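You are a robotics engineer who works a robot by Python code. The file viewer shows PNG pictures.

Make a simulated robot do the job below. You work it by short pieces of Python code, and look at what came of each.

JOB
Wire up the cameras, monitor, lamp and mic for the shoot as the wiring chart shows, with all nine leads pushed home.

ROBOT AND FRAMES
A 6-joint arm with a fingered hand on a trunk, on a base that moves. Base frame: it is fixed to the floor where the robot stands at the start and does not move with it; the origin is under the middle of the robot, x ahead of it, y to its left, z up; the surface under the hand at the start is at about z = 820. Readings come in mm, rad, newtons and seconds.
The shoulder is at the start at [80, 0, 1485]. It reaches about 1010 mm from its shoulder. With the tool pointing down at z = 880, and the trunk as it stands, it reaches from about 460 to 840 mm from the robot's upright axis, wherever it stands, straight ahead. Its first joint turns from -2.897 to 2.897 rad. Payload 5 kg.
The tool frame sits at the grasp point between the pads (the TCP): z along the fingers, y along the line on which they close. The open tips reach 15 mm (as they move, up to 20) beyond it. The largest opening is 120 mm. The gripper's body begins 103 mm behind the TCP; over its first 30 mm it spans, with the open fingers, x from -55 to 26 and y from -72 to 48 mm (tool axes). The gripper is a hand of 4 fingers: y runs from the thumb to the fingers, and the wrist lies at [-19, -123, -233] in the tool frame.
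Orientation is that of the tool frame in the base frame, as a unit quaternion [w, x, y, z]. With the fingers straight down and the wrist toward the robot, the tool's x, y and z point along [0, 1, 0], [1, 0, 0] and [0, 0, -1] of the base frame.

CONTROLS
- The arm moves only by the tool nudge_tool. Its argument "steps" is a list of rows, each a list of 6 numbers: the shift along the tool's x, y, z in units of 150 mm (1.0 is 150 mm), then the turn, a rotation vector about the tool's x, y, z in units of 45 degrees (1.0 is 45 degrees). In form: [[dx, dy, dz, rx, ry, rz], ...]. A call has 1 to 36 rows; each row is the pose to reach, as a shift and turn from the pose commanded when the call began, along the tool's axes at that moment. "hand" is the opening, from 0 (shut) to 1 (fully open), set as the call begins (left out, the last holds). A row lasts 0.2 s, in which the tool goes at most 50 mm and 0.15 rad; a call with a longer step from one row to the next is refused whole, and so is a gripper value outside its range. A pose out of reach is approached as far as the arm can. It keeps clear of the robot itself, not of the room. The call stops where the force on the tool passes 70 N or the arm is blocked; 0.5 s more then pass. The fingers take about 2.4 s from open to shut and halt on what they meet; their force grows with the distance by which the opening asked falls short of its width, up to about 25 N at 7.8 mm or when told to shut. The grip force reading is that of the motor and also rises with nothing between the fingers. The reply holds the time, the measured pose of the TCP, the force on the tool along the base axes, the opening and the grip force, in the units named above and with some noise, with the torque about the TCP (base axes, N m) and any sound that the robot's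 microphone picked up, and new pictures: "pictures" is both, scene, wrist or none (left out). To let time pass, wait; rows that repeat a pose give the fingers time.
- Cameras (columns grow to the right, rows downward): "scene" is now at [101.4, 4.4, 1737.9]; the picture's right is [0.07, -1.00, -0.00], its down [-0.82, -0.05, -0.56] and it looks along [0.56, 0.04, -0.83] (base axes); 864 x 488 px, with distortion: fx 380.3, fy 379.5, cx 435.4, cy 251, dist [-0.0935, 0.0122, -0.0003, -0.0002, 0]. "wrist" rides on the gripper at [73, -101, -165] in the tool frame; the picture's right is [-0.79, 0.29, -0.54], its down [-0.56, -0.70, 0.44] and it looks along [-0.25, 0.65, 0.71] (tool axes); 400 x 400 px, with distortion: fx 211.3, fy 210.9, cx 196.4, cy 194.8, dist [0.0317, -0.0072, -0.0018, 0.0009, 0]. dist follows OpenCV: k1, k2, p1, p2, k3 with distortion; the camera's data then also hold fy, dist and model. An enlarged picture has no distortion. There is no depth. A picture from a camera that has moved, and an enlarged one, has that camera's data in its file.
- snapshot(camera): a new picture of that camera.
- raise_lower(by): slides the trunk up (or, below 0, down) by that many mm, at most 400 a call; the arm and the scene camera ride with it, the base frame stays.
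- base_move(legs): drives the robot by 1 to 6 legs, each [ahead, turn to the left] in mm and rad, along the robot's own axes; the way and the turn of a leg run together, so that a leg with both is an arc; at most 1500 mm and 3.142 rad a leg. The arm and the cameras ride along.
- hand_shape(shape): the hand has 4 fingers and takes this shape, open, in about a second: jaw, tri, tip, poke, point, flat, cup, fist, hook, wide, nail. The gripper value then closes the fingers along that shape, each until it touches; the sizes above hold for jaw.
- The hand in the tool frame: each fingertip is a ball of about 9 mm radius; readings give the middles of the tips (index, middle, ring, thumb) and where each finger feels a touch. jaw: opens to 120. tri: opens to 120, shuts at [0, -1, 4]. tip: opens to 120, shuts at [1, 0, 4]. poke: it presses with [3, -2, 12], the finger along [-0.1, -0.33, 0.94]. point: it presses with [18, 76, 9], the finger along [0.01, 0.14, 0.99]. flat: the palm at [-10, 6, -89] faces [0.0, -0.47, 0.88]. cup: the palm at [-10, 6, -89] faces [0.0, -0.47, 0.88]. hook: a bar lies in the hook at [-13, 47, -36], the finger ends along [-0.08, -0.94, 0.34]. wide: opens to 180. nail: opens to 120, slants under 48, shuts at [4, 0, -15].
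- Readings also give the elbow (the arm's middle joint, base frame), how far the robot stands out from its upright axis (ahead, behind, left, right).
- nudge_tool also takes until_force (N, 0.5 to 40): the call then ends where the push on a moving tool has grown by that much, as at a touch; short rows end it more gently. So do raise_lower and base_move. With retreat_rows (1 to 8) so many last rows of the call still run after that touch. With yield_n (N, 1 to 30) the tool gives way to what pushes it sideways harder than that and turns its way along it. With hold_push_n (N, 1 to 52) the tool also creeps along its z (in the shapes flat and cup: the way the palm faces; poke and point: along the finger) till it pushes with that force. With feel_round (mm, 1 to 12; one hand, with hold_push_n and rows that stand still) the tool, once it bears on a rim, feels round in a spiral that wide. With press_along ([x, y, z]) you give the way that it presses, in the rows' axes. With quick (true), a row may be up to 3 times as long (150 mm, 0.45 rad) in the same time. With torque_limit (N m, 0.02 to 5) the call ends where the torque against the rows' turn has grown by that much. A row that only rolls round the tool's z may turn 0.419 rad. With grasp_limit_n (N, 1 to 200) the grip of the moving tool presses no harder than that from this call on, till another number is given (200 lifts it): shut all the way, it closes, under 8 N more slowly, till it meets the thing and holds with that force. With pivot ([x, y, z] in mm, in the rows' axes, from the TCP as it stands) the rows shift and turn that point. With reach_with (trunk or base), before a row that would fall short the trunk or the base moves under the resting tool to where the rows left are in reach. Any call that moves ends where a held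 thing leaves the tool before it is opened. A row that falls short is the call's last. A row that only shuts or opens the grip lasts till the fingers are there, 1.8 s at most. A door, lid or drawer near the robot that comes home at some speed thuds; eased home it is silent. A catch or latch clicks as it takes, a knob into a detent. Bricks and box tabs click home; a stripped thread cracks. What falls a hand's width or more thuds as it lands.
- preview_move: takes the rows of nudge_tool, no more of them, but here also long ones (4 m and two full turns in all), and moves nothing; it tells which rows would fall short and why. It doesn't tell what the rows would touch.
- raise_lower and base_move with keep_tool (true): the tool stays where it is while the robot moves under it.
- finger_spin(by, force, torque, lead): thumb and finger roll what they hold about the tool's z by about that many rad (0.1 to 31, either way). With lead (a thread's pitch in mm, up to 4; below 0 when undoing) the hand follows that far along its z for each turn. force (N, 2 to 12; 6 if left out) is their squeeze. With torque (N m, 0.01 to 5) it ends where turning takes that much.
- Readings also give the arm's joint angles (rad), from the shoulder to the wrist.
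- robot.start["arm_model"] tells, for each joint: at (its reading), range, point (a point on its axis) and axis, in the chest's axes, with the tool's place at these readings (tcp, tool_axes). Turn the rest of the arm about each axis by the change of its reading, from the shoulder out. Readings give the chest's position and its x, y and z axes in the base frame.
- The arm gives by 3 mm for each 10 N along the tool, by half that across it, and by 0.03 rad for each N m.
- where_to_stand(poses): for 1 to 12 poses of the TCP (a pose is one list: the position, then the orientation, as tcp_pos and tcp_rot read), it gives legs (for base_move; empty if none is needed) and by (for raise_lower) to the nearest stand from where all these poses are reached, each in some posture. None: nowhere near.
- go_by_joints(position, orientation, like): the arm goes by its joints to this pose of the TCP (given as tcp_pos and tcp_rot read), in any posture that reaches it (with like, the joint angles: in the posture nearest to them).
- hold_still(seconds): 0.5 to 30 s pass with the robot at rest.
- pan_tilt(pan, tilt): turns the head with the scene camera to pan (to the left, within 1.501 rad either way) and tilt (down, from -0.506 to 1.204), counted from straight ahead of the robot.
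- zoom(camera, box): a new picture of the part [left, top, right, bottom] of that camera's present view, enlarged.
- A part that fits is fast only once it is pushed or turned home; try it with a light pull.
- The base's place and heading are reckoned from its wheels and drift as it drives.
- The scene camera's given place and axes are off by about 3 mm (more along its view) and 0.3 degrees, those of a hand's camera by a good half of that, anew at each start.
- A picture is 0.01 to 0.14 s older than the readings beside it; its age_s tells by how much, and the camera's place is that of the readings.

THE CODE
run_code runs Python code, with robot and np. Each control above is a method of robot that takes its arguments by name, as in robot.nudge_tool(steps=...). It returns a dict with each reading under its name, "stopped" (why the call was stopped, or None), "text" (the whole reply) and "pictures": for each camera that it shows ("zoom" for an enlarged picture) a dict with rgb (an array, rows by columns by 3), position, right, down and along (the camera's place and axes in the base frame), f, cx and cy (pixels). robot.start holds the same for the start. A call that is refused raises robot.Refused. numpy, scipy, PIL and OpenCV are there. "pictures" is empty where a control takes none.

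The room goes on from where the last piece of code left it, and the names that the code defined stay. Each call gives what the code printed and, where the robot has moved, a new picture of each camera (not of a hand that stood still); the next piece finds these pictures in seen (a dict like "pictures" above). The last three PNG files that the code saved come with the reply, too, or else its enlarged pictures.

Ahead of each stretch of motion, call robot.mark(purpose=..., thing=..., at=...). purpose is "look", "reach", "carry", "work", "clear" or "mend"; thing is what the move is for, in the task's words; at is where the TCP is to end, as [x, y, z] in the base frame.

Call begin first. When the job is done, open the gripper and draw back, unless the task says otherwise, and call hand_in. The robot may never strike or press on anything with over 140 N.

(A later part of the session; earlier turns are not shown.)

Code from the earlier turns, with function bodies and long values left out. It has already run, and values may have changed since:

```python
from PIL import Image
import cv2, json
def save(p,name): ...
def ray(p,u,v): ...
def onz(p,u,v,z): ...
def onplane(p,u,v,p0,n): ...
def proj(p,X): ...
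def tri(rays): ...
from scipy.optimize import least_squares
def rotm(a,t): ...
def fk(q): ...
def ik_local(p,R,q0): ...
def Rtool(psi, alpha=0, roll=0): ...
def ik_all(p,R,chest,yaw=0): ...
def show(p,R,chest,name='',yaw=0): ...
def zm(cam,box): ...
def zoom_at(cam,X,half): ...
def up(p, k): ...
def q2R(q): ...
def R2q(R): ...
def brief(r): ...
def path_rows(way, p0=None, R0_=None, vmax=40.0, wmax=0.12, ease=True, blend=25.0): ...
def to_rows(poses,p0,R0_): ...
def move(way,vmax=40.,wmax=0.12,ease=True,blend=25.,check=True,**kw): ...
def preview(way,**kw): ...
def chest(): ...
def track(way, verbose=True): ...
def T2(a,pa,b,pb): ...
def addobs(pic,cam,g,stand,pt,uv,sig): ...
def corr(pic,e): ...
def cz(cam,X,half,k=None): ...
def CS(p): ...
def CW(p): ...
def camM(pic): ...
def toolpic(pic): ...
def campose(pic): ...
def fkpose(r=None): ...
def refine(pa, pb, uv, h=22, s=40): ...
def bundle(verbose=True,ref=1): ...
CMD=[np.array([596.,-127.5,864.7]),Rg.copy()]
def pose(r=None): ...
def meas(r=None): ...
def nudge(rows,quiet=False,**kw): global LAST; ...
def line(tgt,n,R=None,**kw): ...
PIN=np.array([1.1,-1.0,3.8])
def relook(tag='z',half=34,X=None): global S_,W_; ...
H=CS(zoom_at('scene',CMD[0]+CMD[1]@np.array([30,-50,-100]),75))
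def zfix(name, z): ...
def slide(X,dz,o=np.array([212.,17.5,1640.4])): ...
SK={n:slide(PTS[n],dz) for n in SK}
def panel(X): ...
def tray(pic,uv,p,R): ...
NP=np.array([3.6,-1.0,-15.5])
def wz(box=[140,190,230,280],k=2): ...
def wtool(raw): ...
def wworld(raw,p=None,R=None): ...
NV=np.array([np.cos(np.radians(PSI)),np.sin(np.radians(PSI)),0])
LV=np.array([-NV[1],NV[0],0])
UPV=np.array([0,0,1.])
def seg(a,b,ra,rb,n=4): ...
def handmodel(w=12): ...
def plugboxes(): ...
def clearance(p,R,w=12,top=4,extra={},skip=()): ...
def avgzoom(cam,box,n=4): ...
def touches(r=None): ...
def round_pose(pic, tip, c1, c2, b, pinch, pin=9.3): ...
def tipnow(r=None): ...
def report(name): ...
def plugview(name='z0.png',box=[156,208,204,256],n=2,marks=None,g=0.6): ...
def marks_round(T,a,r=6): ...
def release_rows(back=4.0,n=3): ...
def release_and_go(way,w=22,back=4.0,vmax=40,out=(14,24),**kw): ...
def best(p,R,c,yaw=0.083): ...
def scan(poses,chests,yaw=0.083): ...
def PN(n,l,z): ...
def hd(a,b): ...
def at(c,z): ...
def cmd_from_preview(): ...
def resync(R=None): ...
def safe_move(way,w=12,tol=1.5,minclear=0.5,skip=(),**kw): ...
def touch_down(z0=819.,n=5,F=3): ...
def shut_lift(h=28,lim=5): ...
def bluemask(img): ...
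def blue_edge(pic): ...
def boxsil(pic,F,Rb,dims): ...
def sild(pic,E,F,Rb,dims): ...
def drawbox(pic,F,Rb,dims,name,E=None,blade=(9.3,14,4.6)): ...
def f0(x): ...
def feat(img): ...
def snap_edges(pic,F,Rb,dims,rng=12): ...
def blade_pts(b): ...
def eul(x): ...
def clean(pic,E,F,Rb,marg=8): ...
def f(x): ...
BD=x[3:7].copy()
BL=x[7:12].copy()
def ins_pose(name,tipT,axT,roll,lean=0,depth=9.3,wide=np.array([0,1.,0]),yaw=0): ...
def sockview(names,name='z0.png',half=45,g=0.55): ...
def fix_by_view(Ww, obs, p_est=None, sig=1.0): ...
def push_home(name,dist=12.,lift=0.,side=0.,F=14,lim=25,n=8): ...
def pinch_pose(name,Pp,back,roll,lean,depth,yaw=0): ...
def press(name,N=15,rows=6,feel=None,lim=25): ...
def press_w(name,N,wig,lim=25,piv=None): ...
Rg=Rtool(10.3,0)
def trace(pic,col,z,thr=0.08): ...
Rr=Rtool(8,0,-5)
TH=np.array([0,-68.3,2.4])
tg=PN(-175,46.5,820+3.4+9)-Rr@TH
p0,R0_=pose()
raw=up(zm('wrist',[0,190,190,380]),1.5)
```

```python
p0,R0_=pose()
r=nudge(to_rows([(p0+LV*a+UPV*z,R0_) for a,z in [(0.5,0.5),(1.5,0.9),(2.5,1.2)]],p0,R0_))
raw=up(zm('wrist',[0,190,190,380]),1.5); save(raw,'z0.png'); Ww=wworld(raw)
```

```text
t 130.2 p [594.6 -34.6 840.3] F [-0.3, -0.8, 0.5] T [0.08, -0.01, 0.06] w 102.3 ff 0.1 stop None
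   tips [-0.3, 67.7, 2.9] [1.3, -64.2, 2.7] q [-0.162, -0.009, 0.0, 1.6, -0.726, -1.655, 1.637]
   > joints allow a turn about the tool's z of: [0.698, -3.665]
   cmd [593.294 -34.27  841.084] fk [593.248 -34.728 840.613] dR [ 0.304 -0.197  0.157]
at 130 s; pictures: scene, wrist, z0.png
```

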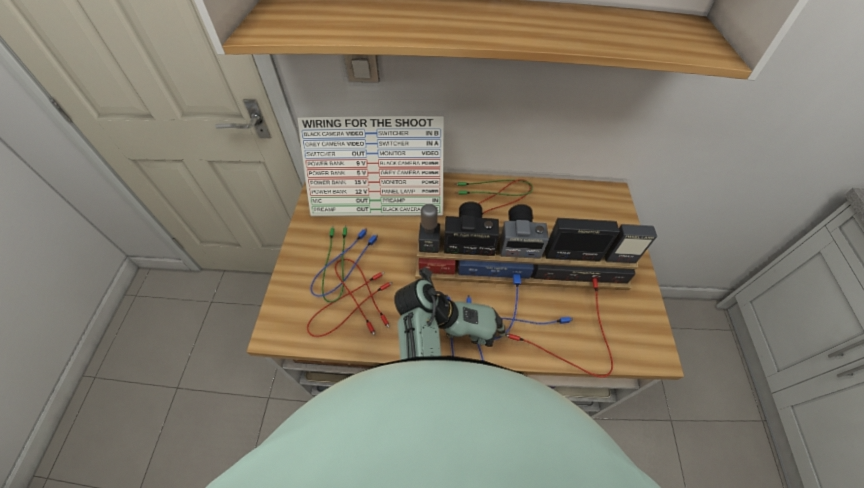

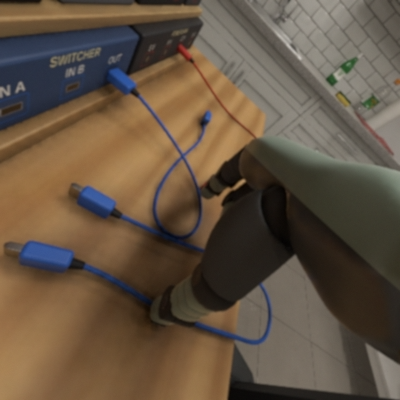

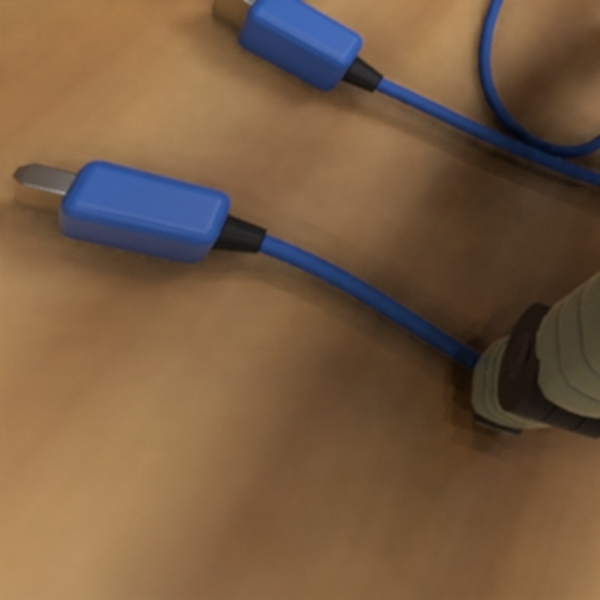

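```python
for nm,uv in [('iDIP',(277,154)),('iPIP',(322,110)),('iMCP',(430,50)),('tIP',(284,231)),('tMCP',(351,243)),('back of hand',(462,33)),('mid DIP',(366,188))]:
    o,d=tray(H,uv,pH_:=np.array([597.6,-129,846.7]),Rtool(87,35)); xx=11 if nm[0] in 'it' else (-3 if nm[0]=='m' else 10)
    print(nm,(o+d*(xx-o[0])/d[0]).round())
SHAPE=['nail']
_hm=handmodel
def handmodel(w=12):
    M=_hm(w)
    if SHAPE[0]=='tip':
        d=(w-12)/2
        M['index']=seg((1.5,12+d,4),(3,26+d,-12),9,10.5)+seg((3,26+d,-12),(4,39+d*.6,-38),10.5,11)+seg((4,39+d*.6,-38),(6,38,-95),11,14,6)
        M['thumb']=seg((0.5,-14-d,3),(-1,-31-d,-17),9,10.5)+seg((-1,-31-d,-17),(-3,-43-d*.6,-52),10.5,13)+seg((-3,-43-d*.6,-52),(2,-38,-90),13,24)+seg((2,-38,-90),(2,-35,-112),24,22,3)
    return M
def edge_grip(alpha,back=19.,high=3.8):
    # on-edge plug in a tip pinch leaning alpha: tip, axis, and wide direction (points to the plug's foot)
    a=np.radians(alpha); ax=np.array([np.cos(a),0,np.sin(a)]); dn=np.array([-np.sin(a),0,np.cos(a)])
    return PIN+ax*(back+9.2)+dn*high,ax,dn
def rolled_pose(name,T,ax,dn,depth=9.3,roll=0,lean=0,yaw=0):
    return ins_pose(name,T,ax,roll,lean,depth,wide=-dn,yaw=yaw)
SHAPE[0]='tip'
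for al in (35,40,45):
    T,ax,dn=edge_grip(al)
    p,R=rolled_pose('GCVID',T,ax,dn); print(al,R[:,1].round(2),clearance(p,R,12,3)); scan({n:rolled_pose(n,T,ax,dn) for n in ('GCVID','BCVID','MONVID')},[(111.4,5,z) for z in (1400,1500)])
    Rg=Rtool(9.7,al); print(clearance(PN(-88,7,833.5)-Rg@PIN,Rg,26,4))
```

```text
iDIP [11. 19. -9.]
iPIP [ 11.  32. -33.]
iMCP [ 11.  41. -88.]
tIP [ 11. -18. -17.]
tMCP [ 11. -32. -52.]
back of hand [  10.   44. -102.]
mid DIP [ -3.  -0. -45.]
35 [ 0.  0. -1.] [(-6.7, 'index', 'low'), (-1.9, 'index', 'shelf'), (9.5, 'index', 'GC')]
GCVID     | J4 1.06 J6 -1.72 J7 1.51   | J4 0.54 J6 -1.47 J7 1.19  
BCVID     | J4 1.50 J6 -1.62 J7 1.78   | J4 1.18 J6 -1.43 J7 1.54  
MONVID    | J4 0.62 J6 -1.66 J7 1.29   | no (23)                   
[(4.6, 'index', 'table'), (4.8, 'thumb', 'table'), (22.6, 'curled', 'table'), (64.5, 'palm', 'table')]
40 [ 0.  0. -1.] [(-6.3, 'index', 'low'), (-1.9, 'index', 'shelf'), (9.6, 'index', 'GC')]
GCVID     | J4 1.17 J6 -1.67 J7 1.60   | J4 0.75 J6 -1.46 J7 1.31  
BCVID     | J4 1.57 J6 -1.55 J7 1.86   | J4 1.26 J6 -1.37 J7 1.62  
MONVID    | J4 0.81 J6 -1.65 J7 1.41   | no (13)                   
[(4.6, 'index', 'table'), (4.7, 'thumb', 'table'), (17.4, 'curled', 'table'), (55.8, 'palm', 'table')]
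45 [ 0.  0. -1.] [(-5.6, 'index', 'low'), (-1.9, 'index', 'shelf'), (9.6, 'index', 'GC')]
GCVID     | J4 1.27 J6 -1.62 J7 1.68   | J4 0.89 J6 -1.43 J7 1.41  
BCVID     | J4 1.63 J6 -1.49 J7 1.93   | J4 1.33 J6 -1.30 J7 1.70  
MONVID    | J4 0.96 J6 -1.63 J7 1.52   | no (3)                    
[(4.6, 'index', 'table'), (4.6, 'thumb', 'table'), (12.2, 'curled', 'table'), (46.7, 'palm', 'table')]
at 130 s; pictures: none, as the robot has not moved
```

```python
SHAPE[0]='nail'
Ww=wworld(raw)
Bf=onz(Ww,255,3,839); Br=onz(Ww,375,91,829.5); print(panel(Br))
Rg=Rtool(9.7,0); yv=Rg[:,1]; hB=Rg[:,0]
Bc=PN(-104.2,5.0,0)+hB*17
c0=Bc-Rg@NP
robot.mark(purpose='work',thing='right blue plug, tip it flat',at=[float(x) for x in at(c0+yv*26,830)])
p0,R0_=pose()
way=[(p0+UPV*22,R0_),(at(c0,872)-hB*25,Rg),(at(c0+yv*2,850),Rg)]
poses=path_rows(way,vmax=20,blend=12); poses+=[poses[-1]]*max(0,9-len(poses))
poses+=[(at(c0+yv*a,z),Rg) for a,z in [(3,838),(5,830.5),(12,830.3),(20,830.3),(27,830.3)]]
print(len(poses)); r=nudge(to_rows(poses,p0,R0_),hand=32/120)
raw=wz([125,185,235,295]); save(raw,'z0.png'); Wt=wtool(raw)
```

```text
[-104.728    7.426  829.5  ]
14
t 133.4 p [679.5 -39.2 829. ] F [-0.2, 0.0, 0.2] T [0.0, 0.03, 0.02] w 32.3 ff 0.0 stop None
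   tips [3.8, 26.7, -14.2] [3.0, -26.5, -15.6] q [-0.065, 0.185, 0.0, 1.367, -0.642, -1.541, 1.567]
   > joints allow a turn about the tool's z of: [1.571, -4.014]
   cmd [676.789 -38.728 830.3  ] fk [677.173 -38.635 830.368] dR [ 0.228  0.019 -0.058]
at 133 s; pictures: scene, wrist, z0.png
```

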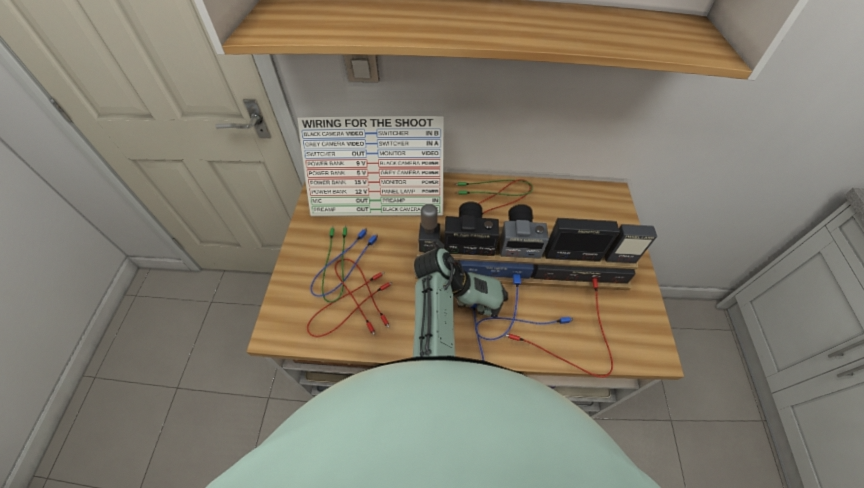

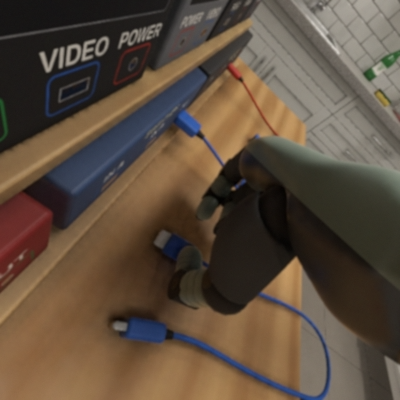

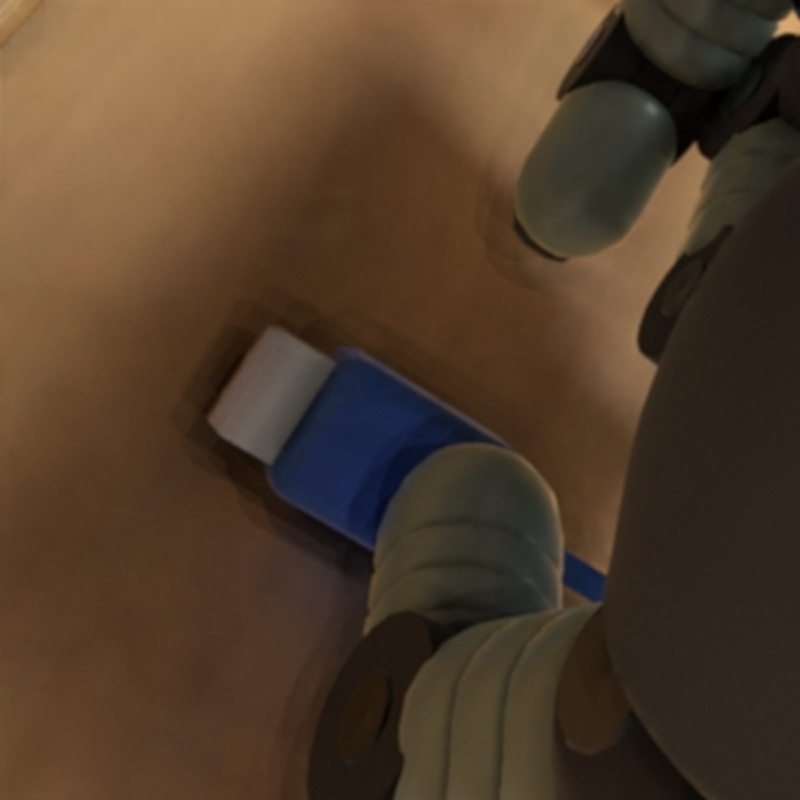

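```python
def fit_blue(pic,m,Lp,prior,x0=None,show=None,verbose=True):
    x0=np.array([24,-2,-11,0,0,0.]) if x0 is None else np.array(x0,float); bp=blade_pts(BL)
    def f(x):
        F=x[:3];Rb=eul(x[3:]); o=[(proj(pic,F+Rb@bp[k])-v)/2 for k,v in m.items()]
        if len(Lp): o.append(sild(pic,np.array(Lp,float),F,Rb,BD)/1.5)
        o.append(np.atleast_1d(prior(F,Rb))); return np.concatenate(o)
    s=least_squares(f,x0); x=s.x
    if verbose: print('F',x[:3].round(1),'ypr',np.degrees(x[3:]).round(1),'rms',np.sqrt(np.mean(s.fun**2)).round(2),'sd',np.degrees(np.sqrt(np.diag(np.linalg.inv(s.jac.T@s.jac)))[3:]).round(1))
    if show: drawbox(pic,x[:3],eul(x[3:]),BD,show,None,(BL[0]-BL[3]+1.5,BL[1],BL[2]))
    return x
def on_table(zt):
    def pr(F,Rb): return [(F[2]+abs(Rb[2,1])*9.6+abs(Rb[2,2])*6-zt)/0.3,Rb[2,0]/0.02]
    return pr
x=fit_blue(Wt,dict(fr=(336,360),nr=(273,463),fc=(285,330),nc=(222,432)),[(350,349),(420,390),(495,436),(270,480),(290,503),(365,548)],on_table(10.3),[24,-10,0,0,0,-0.4])
r=touch_down(830.3,6,1.5)
raw=wz([125,185,235,295]); save(raw,'z0.png'); Wt=wtool(raw)
```

```text
F [ 23.2 -15.5   1. ] ypr [  1.    0.8 -21.8] rms 1.35 sd [0.7 1.1 1.8]
t 134.8 p [678.4 -38.1 824.7] F [0.0, -0.3, 0.8] T [0.03, 0.0, -0.01] w 32.9 ff 0.1 stop stopped in row 5: the force on the tool changed by as much as was asked; the commanded pose now lies on the row's line, as far along as the tool got
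   tips [3.8, 26.7, -14.2] [3.4, -26.4, -17.5] q [-0.066, 0.187, 0.0, 1.351, -0.644, -1.531, 1.576]
   > touch: [-, -, -, [-1.7, -18.2, -6.7]]
   > joints allow a turn about the tool's z of: [1.571, -3.84]
   > stopped in row 5: the force on the tool changed by as much as was asked; the commanded pose now lies on the row's line, as far along as the tool got
   cmd [677.747 -38.281 825.407] fk [677.094 -38.461 826.113] dR [0. 0. 0.]
at 135 s; pictures: scene, wrist, z0.png
```

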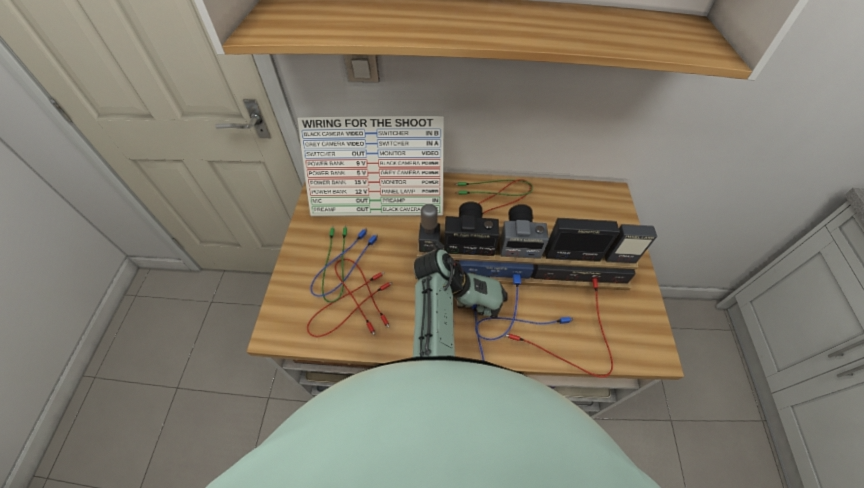

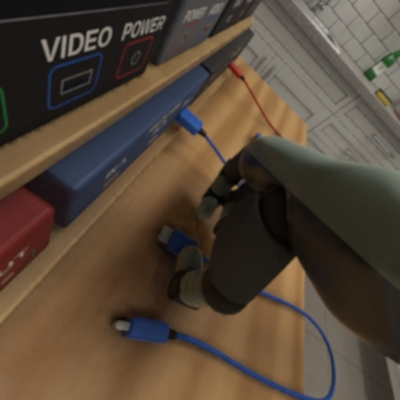

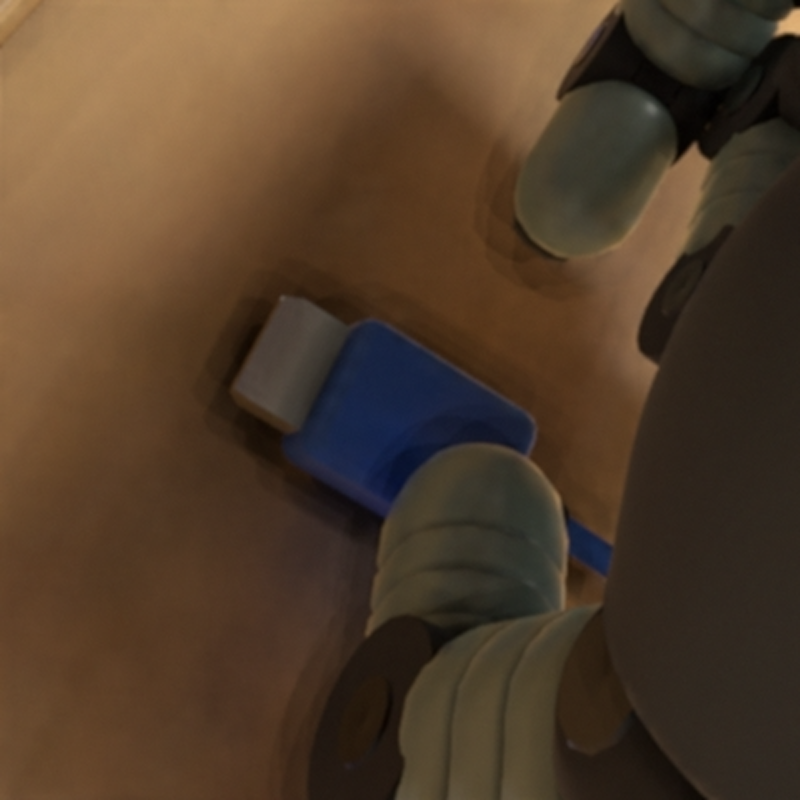

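```python
x=fit_blue(Wt,dict(fr=(350,326),nr=(303,428),fc=(300,297),nc=(252,398)),[(372,320),(440,360),(520,408),(537,435),(283,450),(300,468),(380,515)],on_table(5.6),[24,-10,0,0,0,0])
p0,R0_=pose()
r=nudge(to_rows([(p0,Rg),(p0-yv*2,Rg),(p0-yv*5,Rg),(p0-yv*8,Rg)],p0,R0_),hand=13/120)
raw=wz([140,190,230,280]); save(raw,'z0.png'); Wt=wtool(raw)
```

```text
F [ 23.3 -12.3  -2.1] ypr [-0.1  0.3 -9.8] rms 0.91 sd [0.6 0.8 1.9]
t 137.2 p [677.2 -30.2 825.6] F [1.1, 0.3, 1.1] T [-0.04, 0.01, 0.01] w 12.6 ff 0.0 stop None
   tips [4.7, 16.8, -15.4] [2.8, -15.9, -17.1] q [-0.086, 0.187, 0.0, 1.351, -0.644, -1.543, 1.59]
   > touch: [-, -, -, [-2.1, -8.8, -6.4]]
   > joints allow a turn about the tool's z of: [1.571, -4.014]
   cmd [675.441 -30.842 825.407] fk [675.579 -29.644 826.104] dR [ 0.114  0.01  -0.058]
at 137 s; pictures: scene, wrist, z0.png
```

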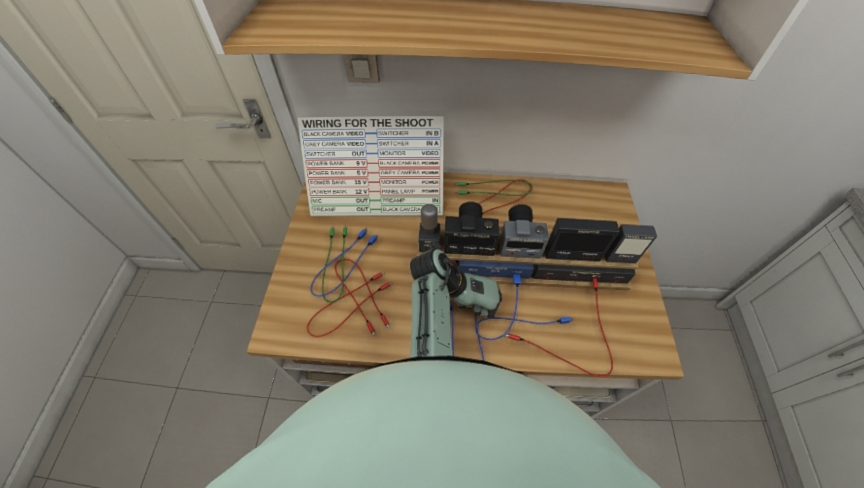

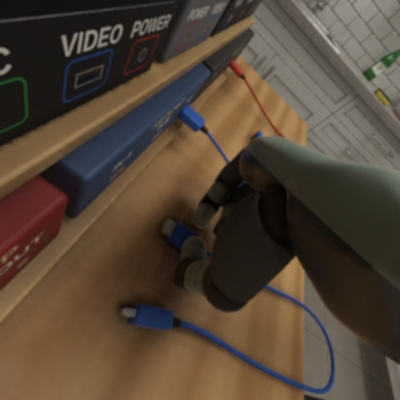

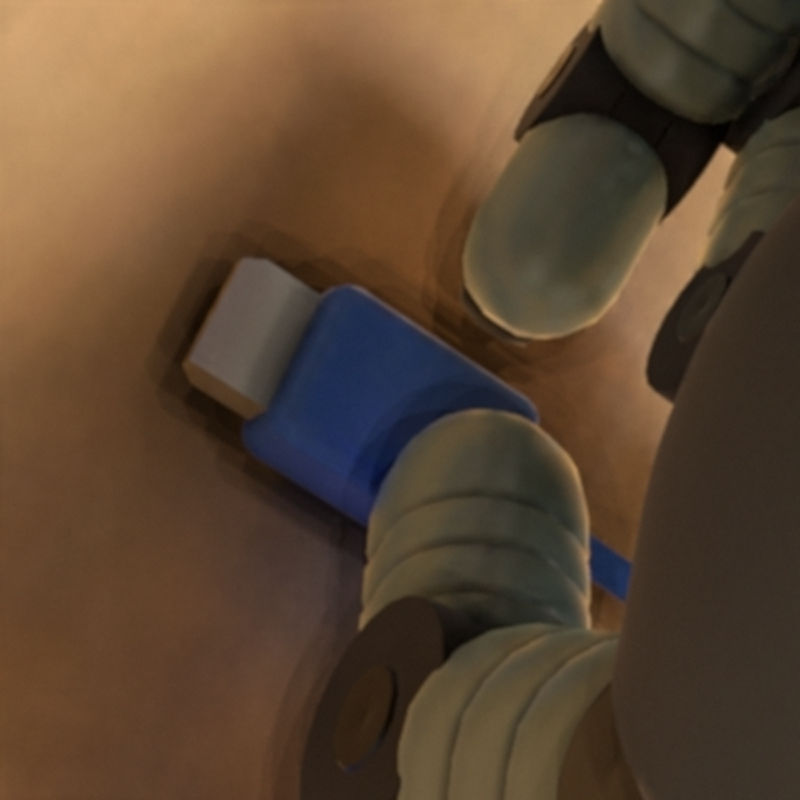

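```python
x=fit_blue(Wt,dict(fr=(321,293),nr=(267,408),fc=(267,258),nc=(212,378),nt=(188,360)),[(345,285),(420,328),(520,402),(243,435),(262,460),(355,518)],on_table(5.9),[24,-5,0,0,0,0])
yc=x[1]-20*np.sin(x[3]); print(yc)
```

```text
F [23.1 -3.7 -1.1] ypr [-0.1 -2.7 -6.8] rms 1.42 sd [0.6 0.9 1.4]
-3.7006498891993704
at 137 s; pictures: none, as the robot has not moved
```

```python
p0,R0_=pose()
pts=[(2.5,825.3),(4.8,824.5),(5.2,821),(5.0,817.5),(4.6,815.3)]
r=nudge(to_rows([(at(p0-yv*a,z),Rg) for a,z in pts],p0,R0_),hand=16/120,until_force=9); CMD[1]=Rg.copy()
raw=wz([140,190,230,280]); save(raw,'z0.png'); Wt=wtool(raw)
```

```text
t 138.6 p [676.2 -26.5 816. ] F [-0.4, 0.9, 0.6] T [0.0, -0.03, 0.01] w 17.5 ff 0.0 stop None
   tips [5.1, 18.3, -15.1] [3.3, -19.1, -16.0] q [-0.094, 0.19, 0.0, 1.316, -0.644, -1.524, 1.616]
   > joints allow a turn about the tool's z of: [1.396, -3.84]
   cmd [674.666 -26.308 815.3  ] fk [673.881 -26.043 815.623] dR [ 0.114  0.01  -0.058]
at 139 s; pictures: scene, wrist, z0.png
```

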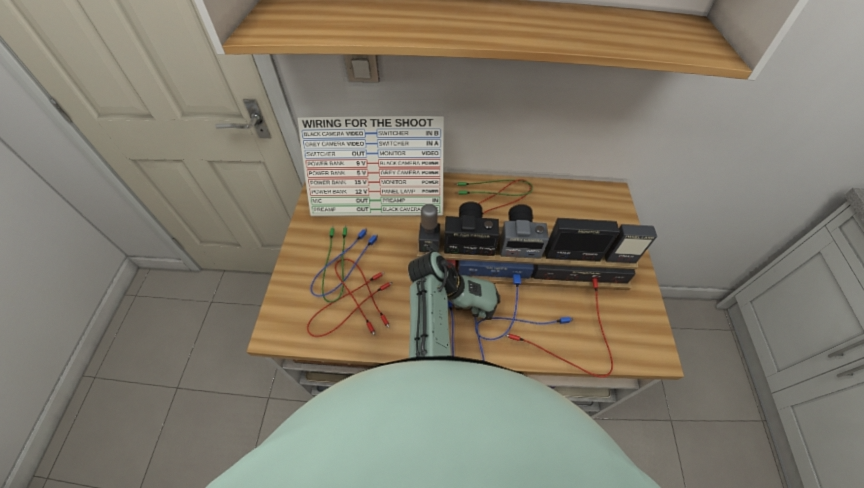

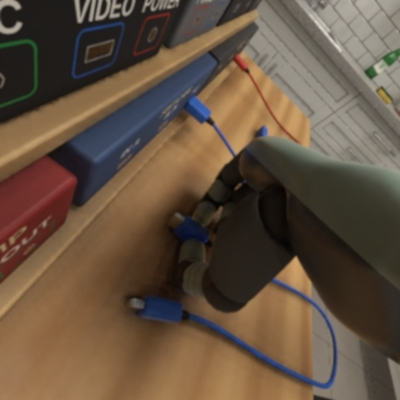

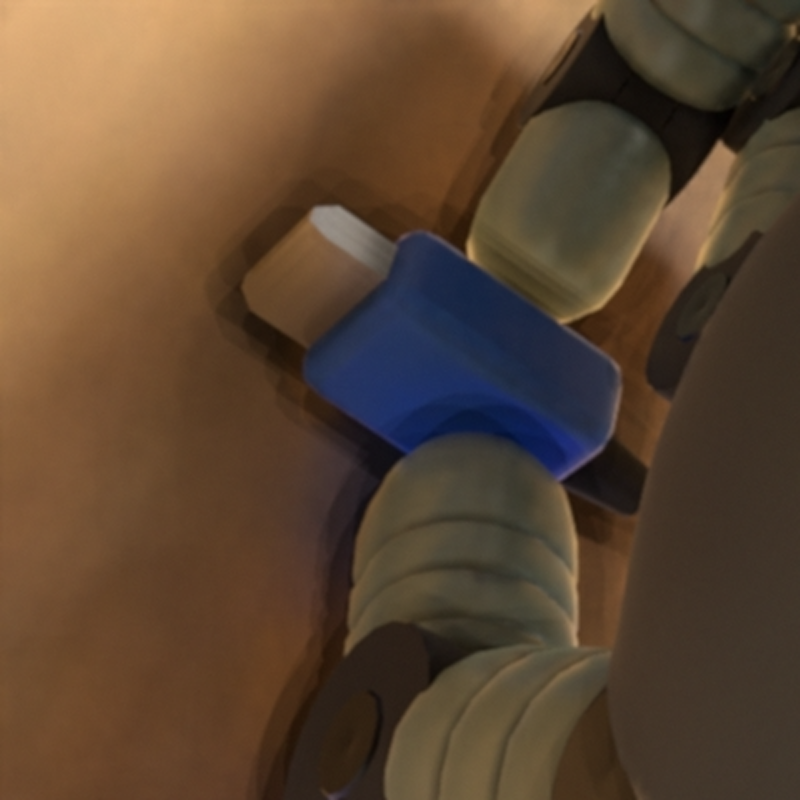

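```python
def blade_pts(b):
    Lb,Wb,Hb,cx,cz=b; P={}
    for s,k in ((1,'f'),(-1,'n')):
        y=s*Wb/2; P.update({k+'r':(0,y,-Hb/2),k+'c':(Lb-cx,y,-Hb/2),k+'t':(Lb,y,-Hb/2+cz),k+'b':(Lb,y,Hb/2-cz),k+'bc':(Lb-cx,y,Hb/2),k+'br':(0,y,Hb/2)})
    return P
zc=CMD[0][2]
a=onz(Wt,311,212,zc-836.3); b=onz(Wt,637,497,zc-829.6); p0,R0_=pose(); A_=p0+R0_@a; B_=p0+R0_@b
print(panel(A_),panel(B_),hd(A_,B_),np.linalg.norm((A_-B_)[:2]))
ps=hd(A_,B_); hB=Rtool(ps,0)[:,0]; AL=47.
Rg=Rtool(ps,AL); G=at(A_-hB*(9.2+21.5),833.3); tg=G-Rg@PIN
robot.mark(purpose='mend',thing='blue lead, right plug, on edge',at=[float(x) for x in tg])
r=safe_move([(p0+UPV*22,R0_),(tg+UPV*45,Rtool(ps,25))],w=17,hand=26/120,vmax=30,blend=12,quiet=True)
r=robot.hand_shape(shape='tip'); LAST=r; SHAPE[0]='tip'
p0,R0_=pose(); poses=[(tg+UPV*(45-2*k),Rtool(ps,25+(AL-25)*min(1,k/7))) for k in range(1,9)]+[(tg+UPV*16,Rg),(tg+UPV*5,Rg)]
r=nudge(to_rows(poses,p0,R0_),hand=26/120,quiet=True)
r=touch_down(CMD[0][2],6,2)
raw=wz([140,190,230,280]); save(raw,'z0.png'); Wt=wtool(raw)
```

```text
[-57.228  -5.914 836.3  ] [-104.128   -7.014  829.6  ] 6.224025839202444 46.912846913097724
ik err 0.0 q end [-0.12 -0.05  1.7  -0.7  -1.35  1.86] clear (15.7, 'index', 'table')
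t 145.5 p [673.8 -24.7 834.5] F [0.4, 1.2, 0.9] T [0.04, -0.01, -0.01] w 26.7 ff 0.1 stop stopped in row 6: the force on the tool changed by as much as was asked; the commanded pose now lies on the row's line, as far along as the tool got
   tips [1.6, 22.1, 4.4] [0.7, -23.5, 3.1] q [-0.141, -0.164, 0.0, 1.51, -1.007, -0.901, 2.452]
   > touch: [-, -, -, [-6.6, -25.5, 13.9]]
   > joints allow a turn about the tool's z of: [1.571, -0.698]
   > stopped in row 6: the force on the tool changed by as much as was asked; the commanded pose now lies on the row's line, as far along as the tool got
   cmd [673.245 -24.61  834.922] fk [672.691 -24.52  835.343] dR [0. 0. 0.]
at 145 s; pictures: scene, wrist, z0.png
```

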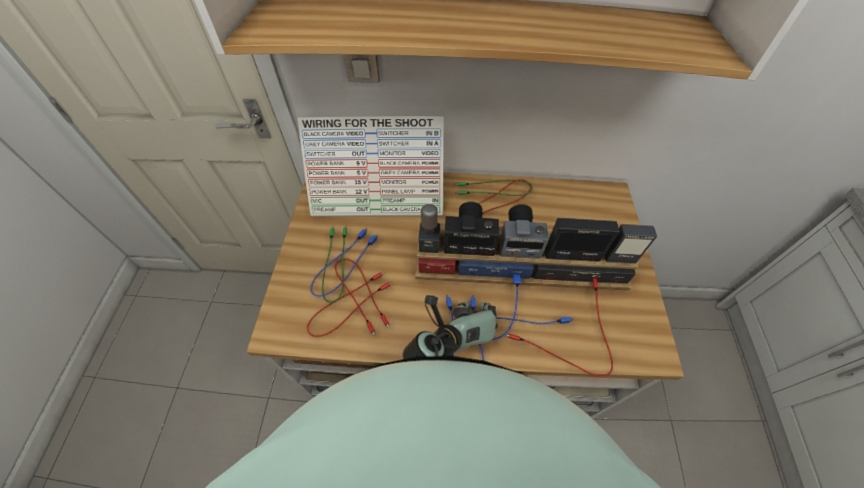

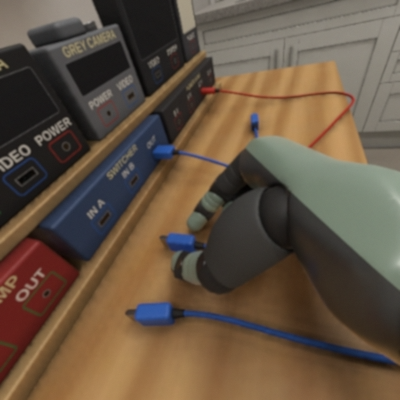

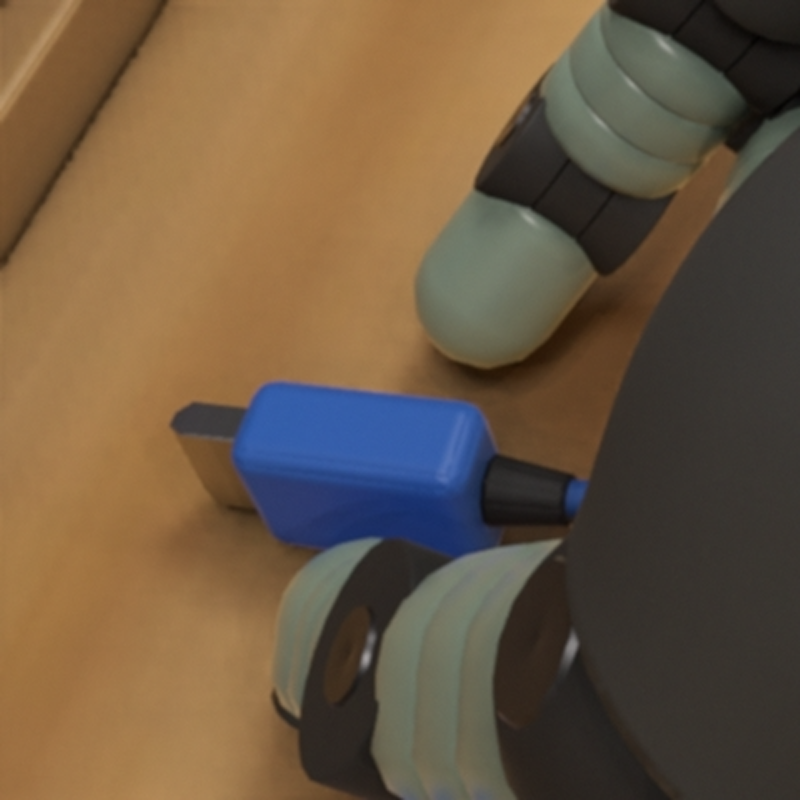

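```python
def fit_blue(pic,m,Lp,prior,x0=None,show=None,verbose=True,B=np.eye(3)):
    x0=np.array([24,-2,-11,0,0,0.]) if x0 is None else np.array(x0,float); bp=blade_pts(BL)
    def f(x):
        F=x[:3];Rb=B@eul(x[3:]); o=[(proj(pic,F+Rb@bp[k])-v)/2 for k,v in m.items()]
        if len(Lp): o.append(sild(pic,np.array(Lp,float),F,Rb,BD)/1.5)
        o.append(np.atleast_1d(prior(F,Rb))); return np.concatenate(o)
    s=least_squares(f,x0); x=s.x
    if verbose: print('F',x[:3].round(1),'ypr',np.degrees(x[3:]).round(1),'rms',np.sqrt(np.mean(s.fun**2)).round(2),'sd',np.degrees(np.sqrt(np.diag(np.linalg.inv(s.jac.T@s.jac)))[3:]).round(1))
    if show: drawbox(pic,x[:3],B@eul(x[3:]),BD,show,None,(BL[0]-BL[3]+1.5,BL[1],BL[2]))
    return x[:3],B@eul(x[3:])
T,ax,dn=edge_grip(AL); BE=np.stack([ax,-dn,np.cross(ax,-dn)],1)
zc=CMD[0][2]
F,Rb=fit_blue(Wt,dict(fr=(235,437),fc=(185,434),fbc=(192,403),fbr=(247,408),nc=(228,507)),[(275,382),(370,391),(465,402),(485,418),(495,448),(233,460),(250,495),(272,535),(300,546)],lambda F,Rb:[(F@dn-(zc-829.65))/0.3],np.r_[T-ax*9.2,0,0,0],B=BE)
print('pinch rel face',Rb.T@(PIN-F))
```

```text
F [13.4 -3.2 22.1] ypr [-3.2  0.6  1.7] rms 1.37 sd [0.7 0.5 0.8]
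pinch rel face [-21.926   2.336   2.321]
at 145 s; pictures: none, as the robot has not moved
```

```python
r=nudge([[0,0,0,0,0,0]],hand=0,grasp_limit_n=10,quiet=True); print(r['width'],r['finger_force'],r.get('touch'))
T=F+Rb[:,0]*9.2+np.array([0,2.2,0]); 
pH,RI=ins_pose('GCVID',T,ax,0,0,wide=-dn)
robot.mark(purpose='carry',thing='blue lead to grey camera VIDEO',at=[float(x) for x in pH-NV*15])
p0,R0_=pose()
way=[(p0+UPV*35,Rtool(6,AL,8)),(PN(-85,-80,915),Rtool(5,AL,50)),(pH-NV*45+UPV*3,RI)]
r=safe_move(way,vmax=30,hand=0,grasp_limit_n=18,blend=20)
raw=up(avgzoom('wrist',[145,200,225,280],2),2); save(raw,'z0.png'); Wt=wtool(raw)
```

```text
7.7 4.1 [[3.1, 4.8, 4.0], None, None, [-1.0, -10.3, 7.5]]
ik err 0.0 q end [ 0.82  0.34  1.11  0.93 -1.5   1.47] clear (19.6, 'index', 'table')
t 150.5 p [ 733.2 -166.9  925.5] F [-0.1, 0.5, 0.4] T [-0.03, 0.0, 0.02] w 5.6 ff 8.1 stop None
   tips [2.9, 10.7, 4.8] [0.2, -13.8, 2.9] q [0.824, 0.333, 0.0, 1.108, 0.932, -1.497, 1.459]
   > touch: [[1.5, 5.6, 4.6], -, -, [0.5, -6.1, 4.9]]
   > joints allow a turn about the tool's z of: [0.524, -1.745]
   cmd [ 731.63  -167.257  925.754] fk [ 730.91  -166.854  925.455] dR [-0.087 -0.227  0.097]
at 150 s; pictures: scene, wrist, z0.png
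```

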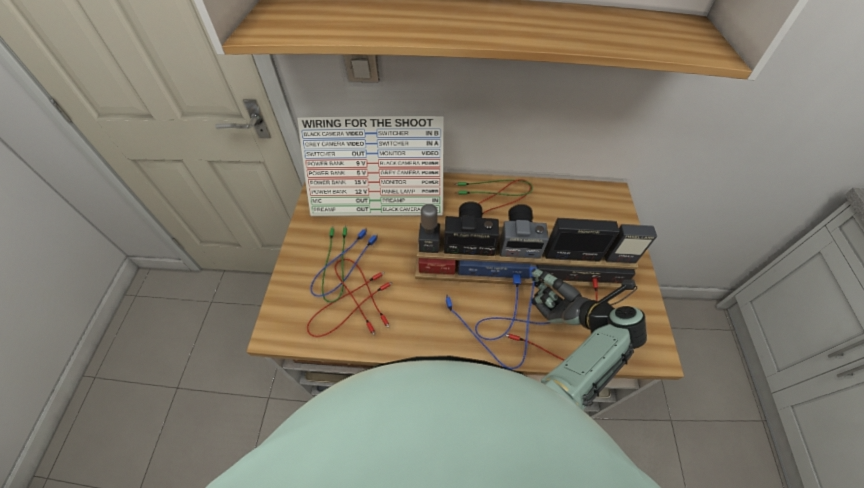

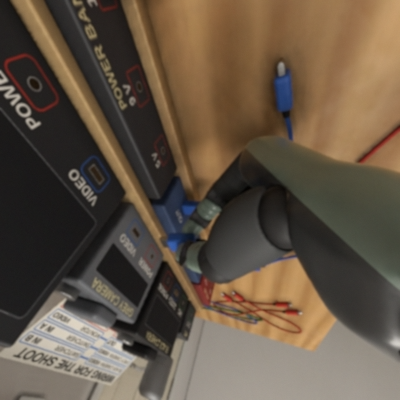

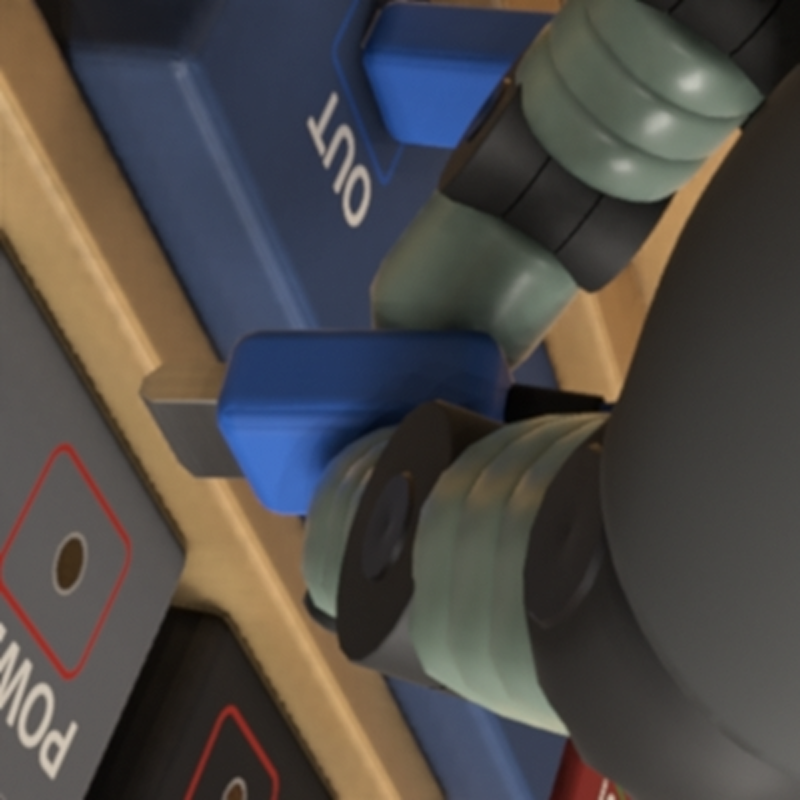

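```python
F,Rb=fit_blue(Wt,dict(fr=(219,401),fc=(156,402),ft=(141,392),fbc=(163,364),fbr=(226,363),nc=(198,478)),[(255,332),(330,331),(470,333),(495,342),(505,375),(218,415),(238,465),(265,507),(295,514)],lambda F,Rb:[((Rb.T@(np.array([1,-0.4,4.5])-F))[2])/0.2],np.r_[T-ax*9.2,0,0,0],B=BE)
print('pinch rel face',Rb.T@(np.array([1,-0.4,4.5])-F))
tipT=F+Rb[:,0]*9.1; axT=Rb[:,0]; wideT=Rb[:,1]; p,R=pose()
S_=CS(avgzoom('scene',[518,240,566,290],2)); img=S_['rgb'].copy()
for X in [SK['GCVID']]+[p+R@(F+Rb@np.array(blade_pts(BL)[k])) for k in ('fr','nr','ft','nt')]:
    u,v=proj(S_,X); cv2.drawMarker(img,(int(round(u)),int(round(v))),(0,255,0),cv2.MARKER_CROSS,7,1); print(round(u,1),round(v,1))
Image.fromarray(img[:,180:680]).save('z1.png')
Ww=sockview(['GCVID','GCPOW'],half=25)
```

```text
F [13.  -3.1 23.1] ypr [-0.7 -7.3  0.1] rms 1.07 sd [0.7 0.4 0.7]
pinch rel face [-22.035   3.639  -0.09 ]
326.1 140.8
370.0 265.5
318.3 263.1
366.3 237.3
314.8 235.0
GCVID [224.3 190.1]
GCPOW [374.6 410.8]
at 150 s; pictures: z1.png, z0.png
```

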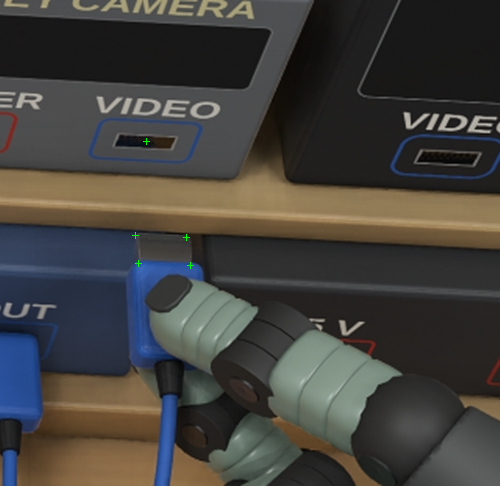

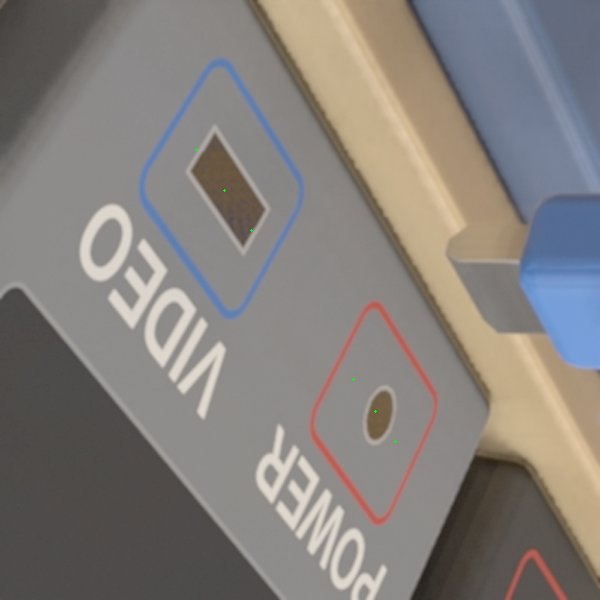

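```python
d=fix_by_view(Ww,dict(GCVID=(229,190),GCPOW=(379.5,414)),meas()[0]); CMD[0]=CMD[0]+d
pH,RI=ins_pose('GCVID',tipT,axT,0,0,wide=wideT)
Pp=np.array([1,-0.4,4.5])
print(clearance(pH,RI,12,3))
r=safe_move([(pH-NV*14,RI)],vmax=20,minclear=-1,quiet=True); report('GCVID')
robot.mark(purpose='work',thing='blue plug into grey camera VIDEO',at=[float(x) for x in pH])
r=line(pH-NV*3.5,7,until_force=4); CMD[1]=RI.copy(); report('GCVID')
P=plugview(box=[145,200,225,280],marks=[F+Rb@np.array(v) for v in blade_pts(BL).values()])
S_=CS(avgzoom('scene',[516,236,560,272],2)); Image.fromarray(S_['rgb'][:,180:680]).save('z1.png')
```

```text
shift [ 0.87  0.22 -0.21] res [-0.   0.4 -0.2 -0.5  0.4 -0.1  0.1]
[(1.6, 'index', 'low'), (2.9, 'index', 'shelf'), (12.6, 'thumb', 'GC')]
ik err 0.0 q end [ 0.76  0.41  1.05  0.84 -1.5   1.6 ] clear (12.1, 'index', 'low')
   tip rel socket: meas [-4.9 -0.4  0.1] cmd [-4.7 -0.   0. ] F panel [-0.3 -0.6  0. ]
t 153.5 p [ 769.5 -165.4  922. ] F [-2.8, -0.1, -2.3] T [-0.02, 0.06, -0.01] w 4.2 ff 16.3 stop stopped in row 7: the force on the tool changed by as much as was asked; the commanded pose now lies on the row's line, as far along as the tool got
   tips [3.2, 10.5, 5.8] [-0.5, -12.9, 2.6] q [0.749, 0.433, 0.0, 1.016, 0.836, -1.484, 1.599]
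   > touch: [[3.4, 5.7, 5.2], -, -, [-0.3, -6.0, 4.4]]
   > joints allow a turn about the tool's z of: [0.524, -1.92]
   > stopped in row 7: the force on the tool changed by as much as was asked; the commanded pose now lies on the row's line, as far along as the tool got
   cmd [ 768.925 -165.147  922.572] fk [ 768.349 -164.894  923.143] dR [0. 0. 0.]
   tip rel socket: meas [ 2.3 -0.8 -1.3] cmd [ 2.3 -1.  -1.3] F panel [-2.8  0.1 -2.3]
at 154 s; pictures: scene, wrist, z0.png, z1.png
```

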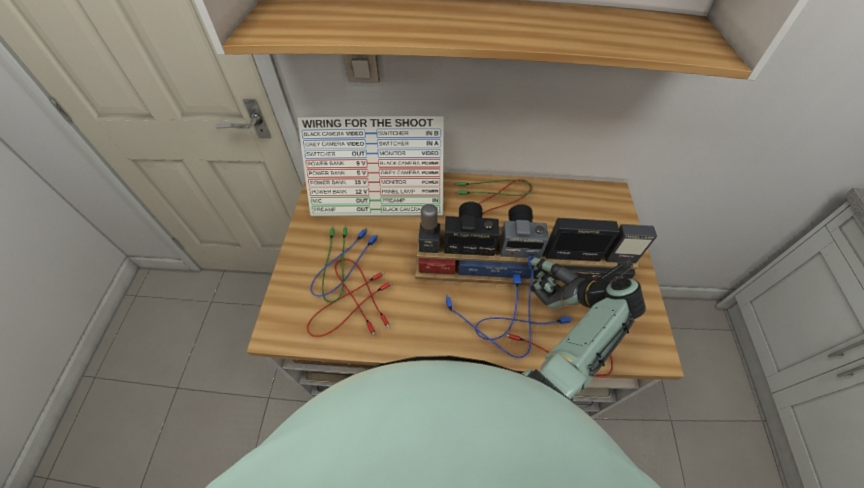

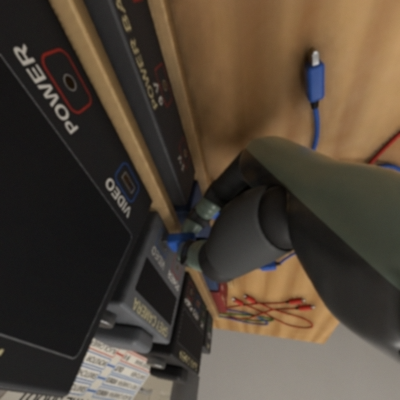

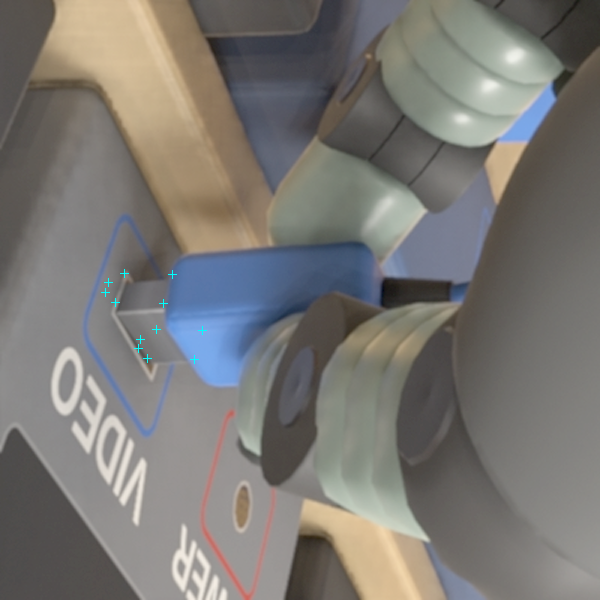

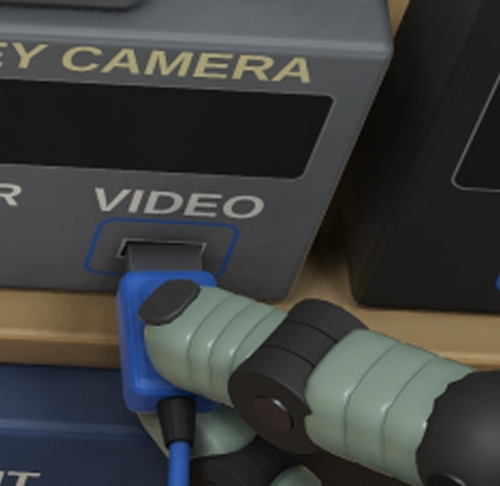

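```python
p0,R0_=pose(); c=p0+R0_@tipT
Rn=rotm(-LV,np.radians(-3))@R0_
r=line(c-Rn@tipT+NV*1.0,2,R=Rn,hand=0,grasp_limit_n=25,quiet=True); report('GCVID')
r=press_w('GCVID',21,[0]*7)
P=plugview(box=[145,200,225,280],marks=[F+Rb@np.array(v) for v in blade_pts(BL).values()])
```

```text
tip rel socket: meas [ 3.  -0.9 -0.4] cmd [ 3.3 -1.  -1.3] F panel [-1.9  0.1 -1.8]
['mean force: [-14.01, -3.36, -2.41]', 'touch: [[1.6, 7.7, 4.7], -, -, [-2.9, -3.7, 2.9]]'] T [0.09, 0.08, 0.09] w 3.0 [1.8, 12.4, 5.5] [-4.9, -9.9, 1.0]
   tip rel socket: meas [ 7.7 -4.3 -2.5] cmd [ 7.7 -4.4 -2.4] F panel [-18.5  -3.6  -1.7]
at 156 s; pictures: scene, wrist, z0.png
```

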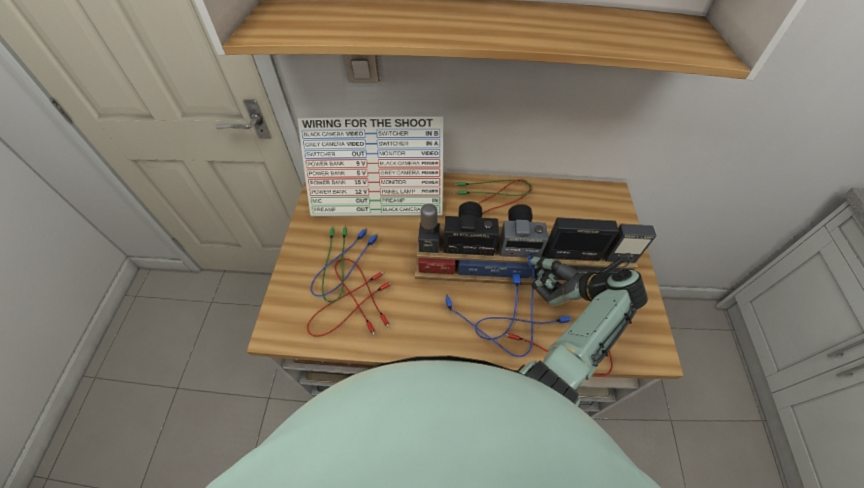

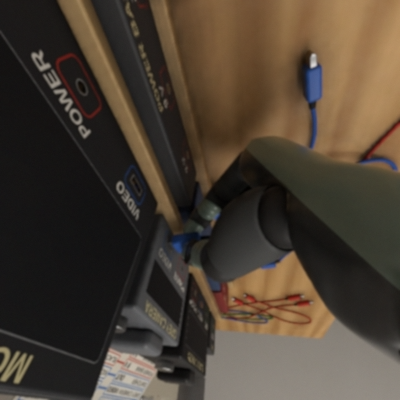

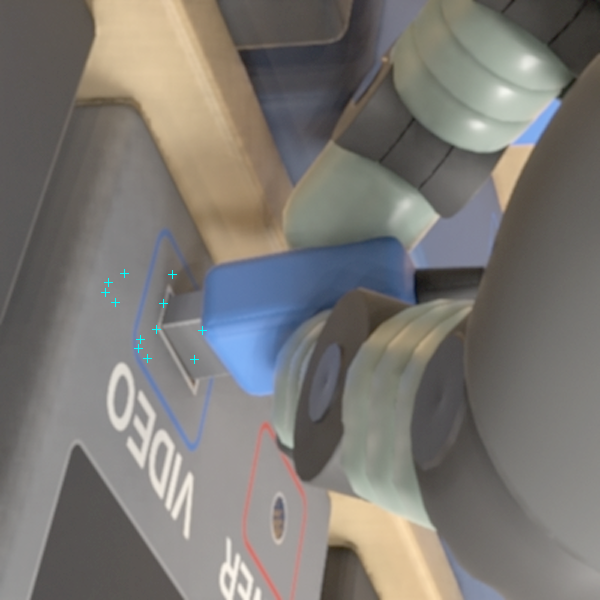

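```python
S_=CS(avgzoom('scene',[516,236,560,276],2)); img=S_['rgb'].copy()
for nn in (0,-6,-34,-43):
    u,v=proj(S_,SK['GCVID']+NV*nn); cv2.drawMarker(img,(int(round(u)),int(round(v))),(0,255,0),cv2.MARKER_CROSS,7,1); print(nn,round(u-180,1),round(v,1))
Image.fromarray(img[:,180:680]).save('z1.png')
print('pinch',panel(meas()[0]+meas()[1]@np.array([-1,2,3.8]))-panel(SK['GCVID']))
```

```text
0 164.6 221.1
-6 166.9 243.8
-34 177.4 351.8
-43 180.9 387.3
pinch [-25.693  -7.06   -2.724]
at 156 s; pictures: z1.png
```

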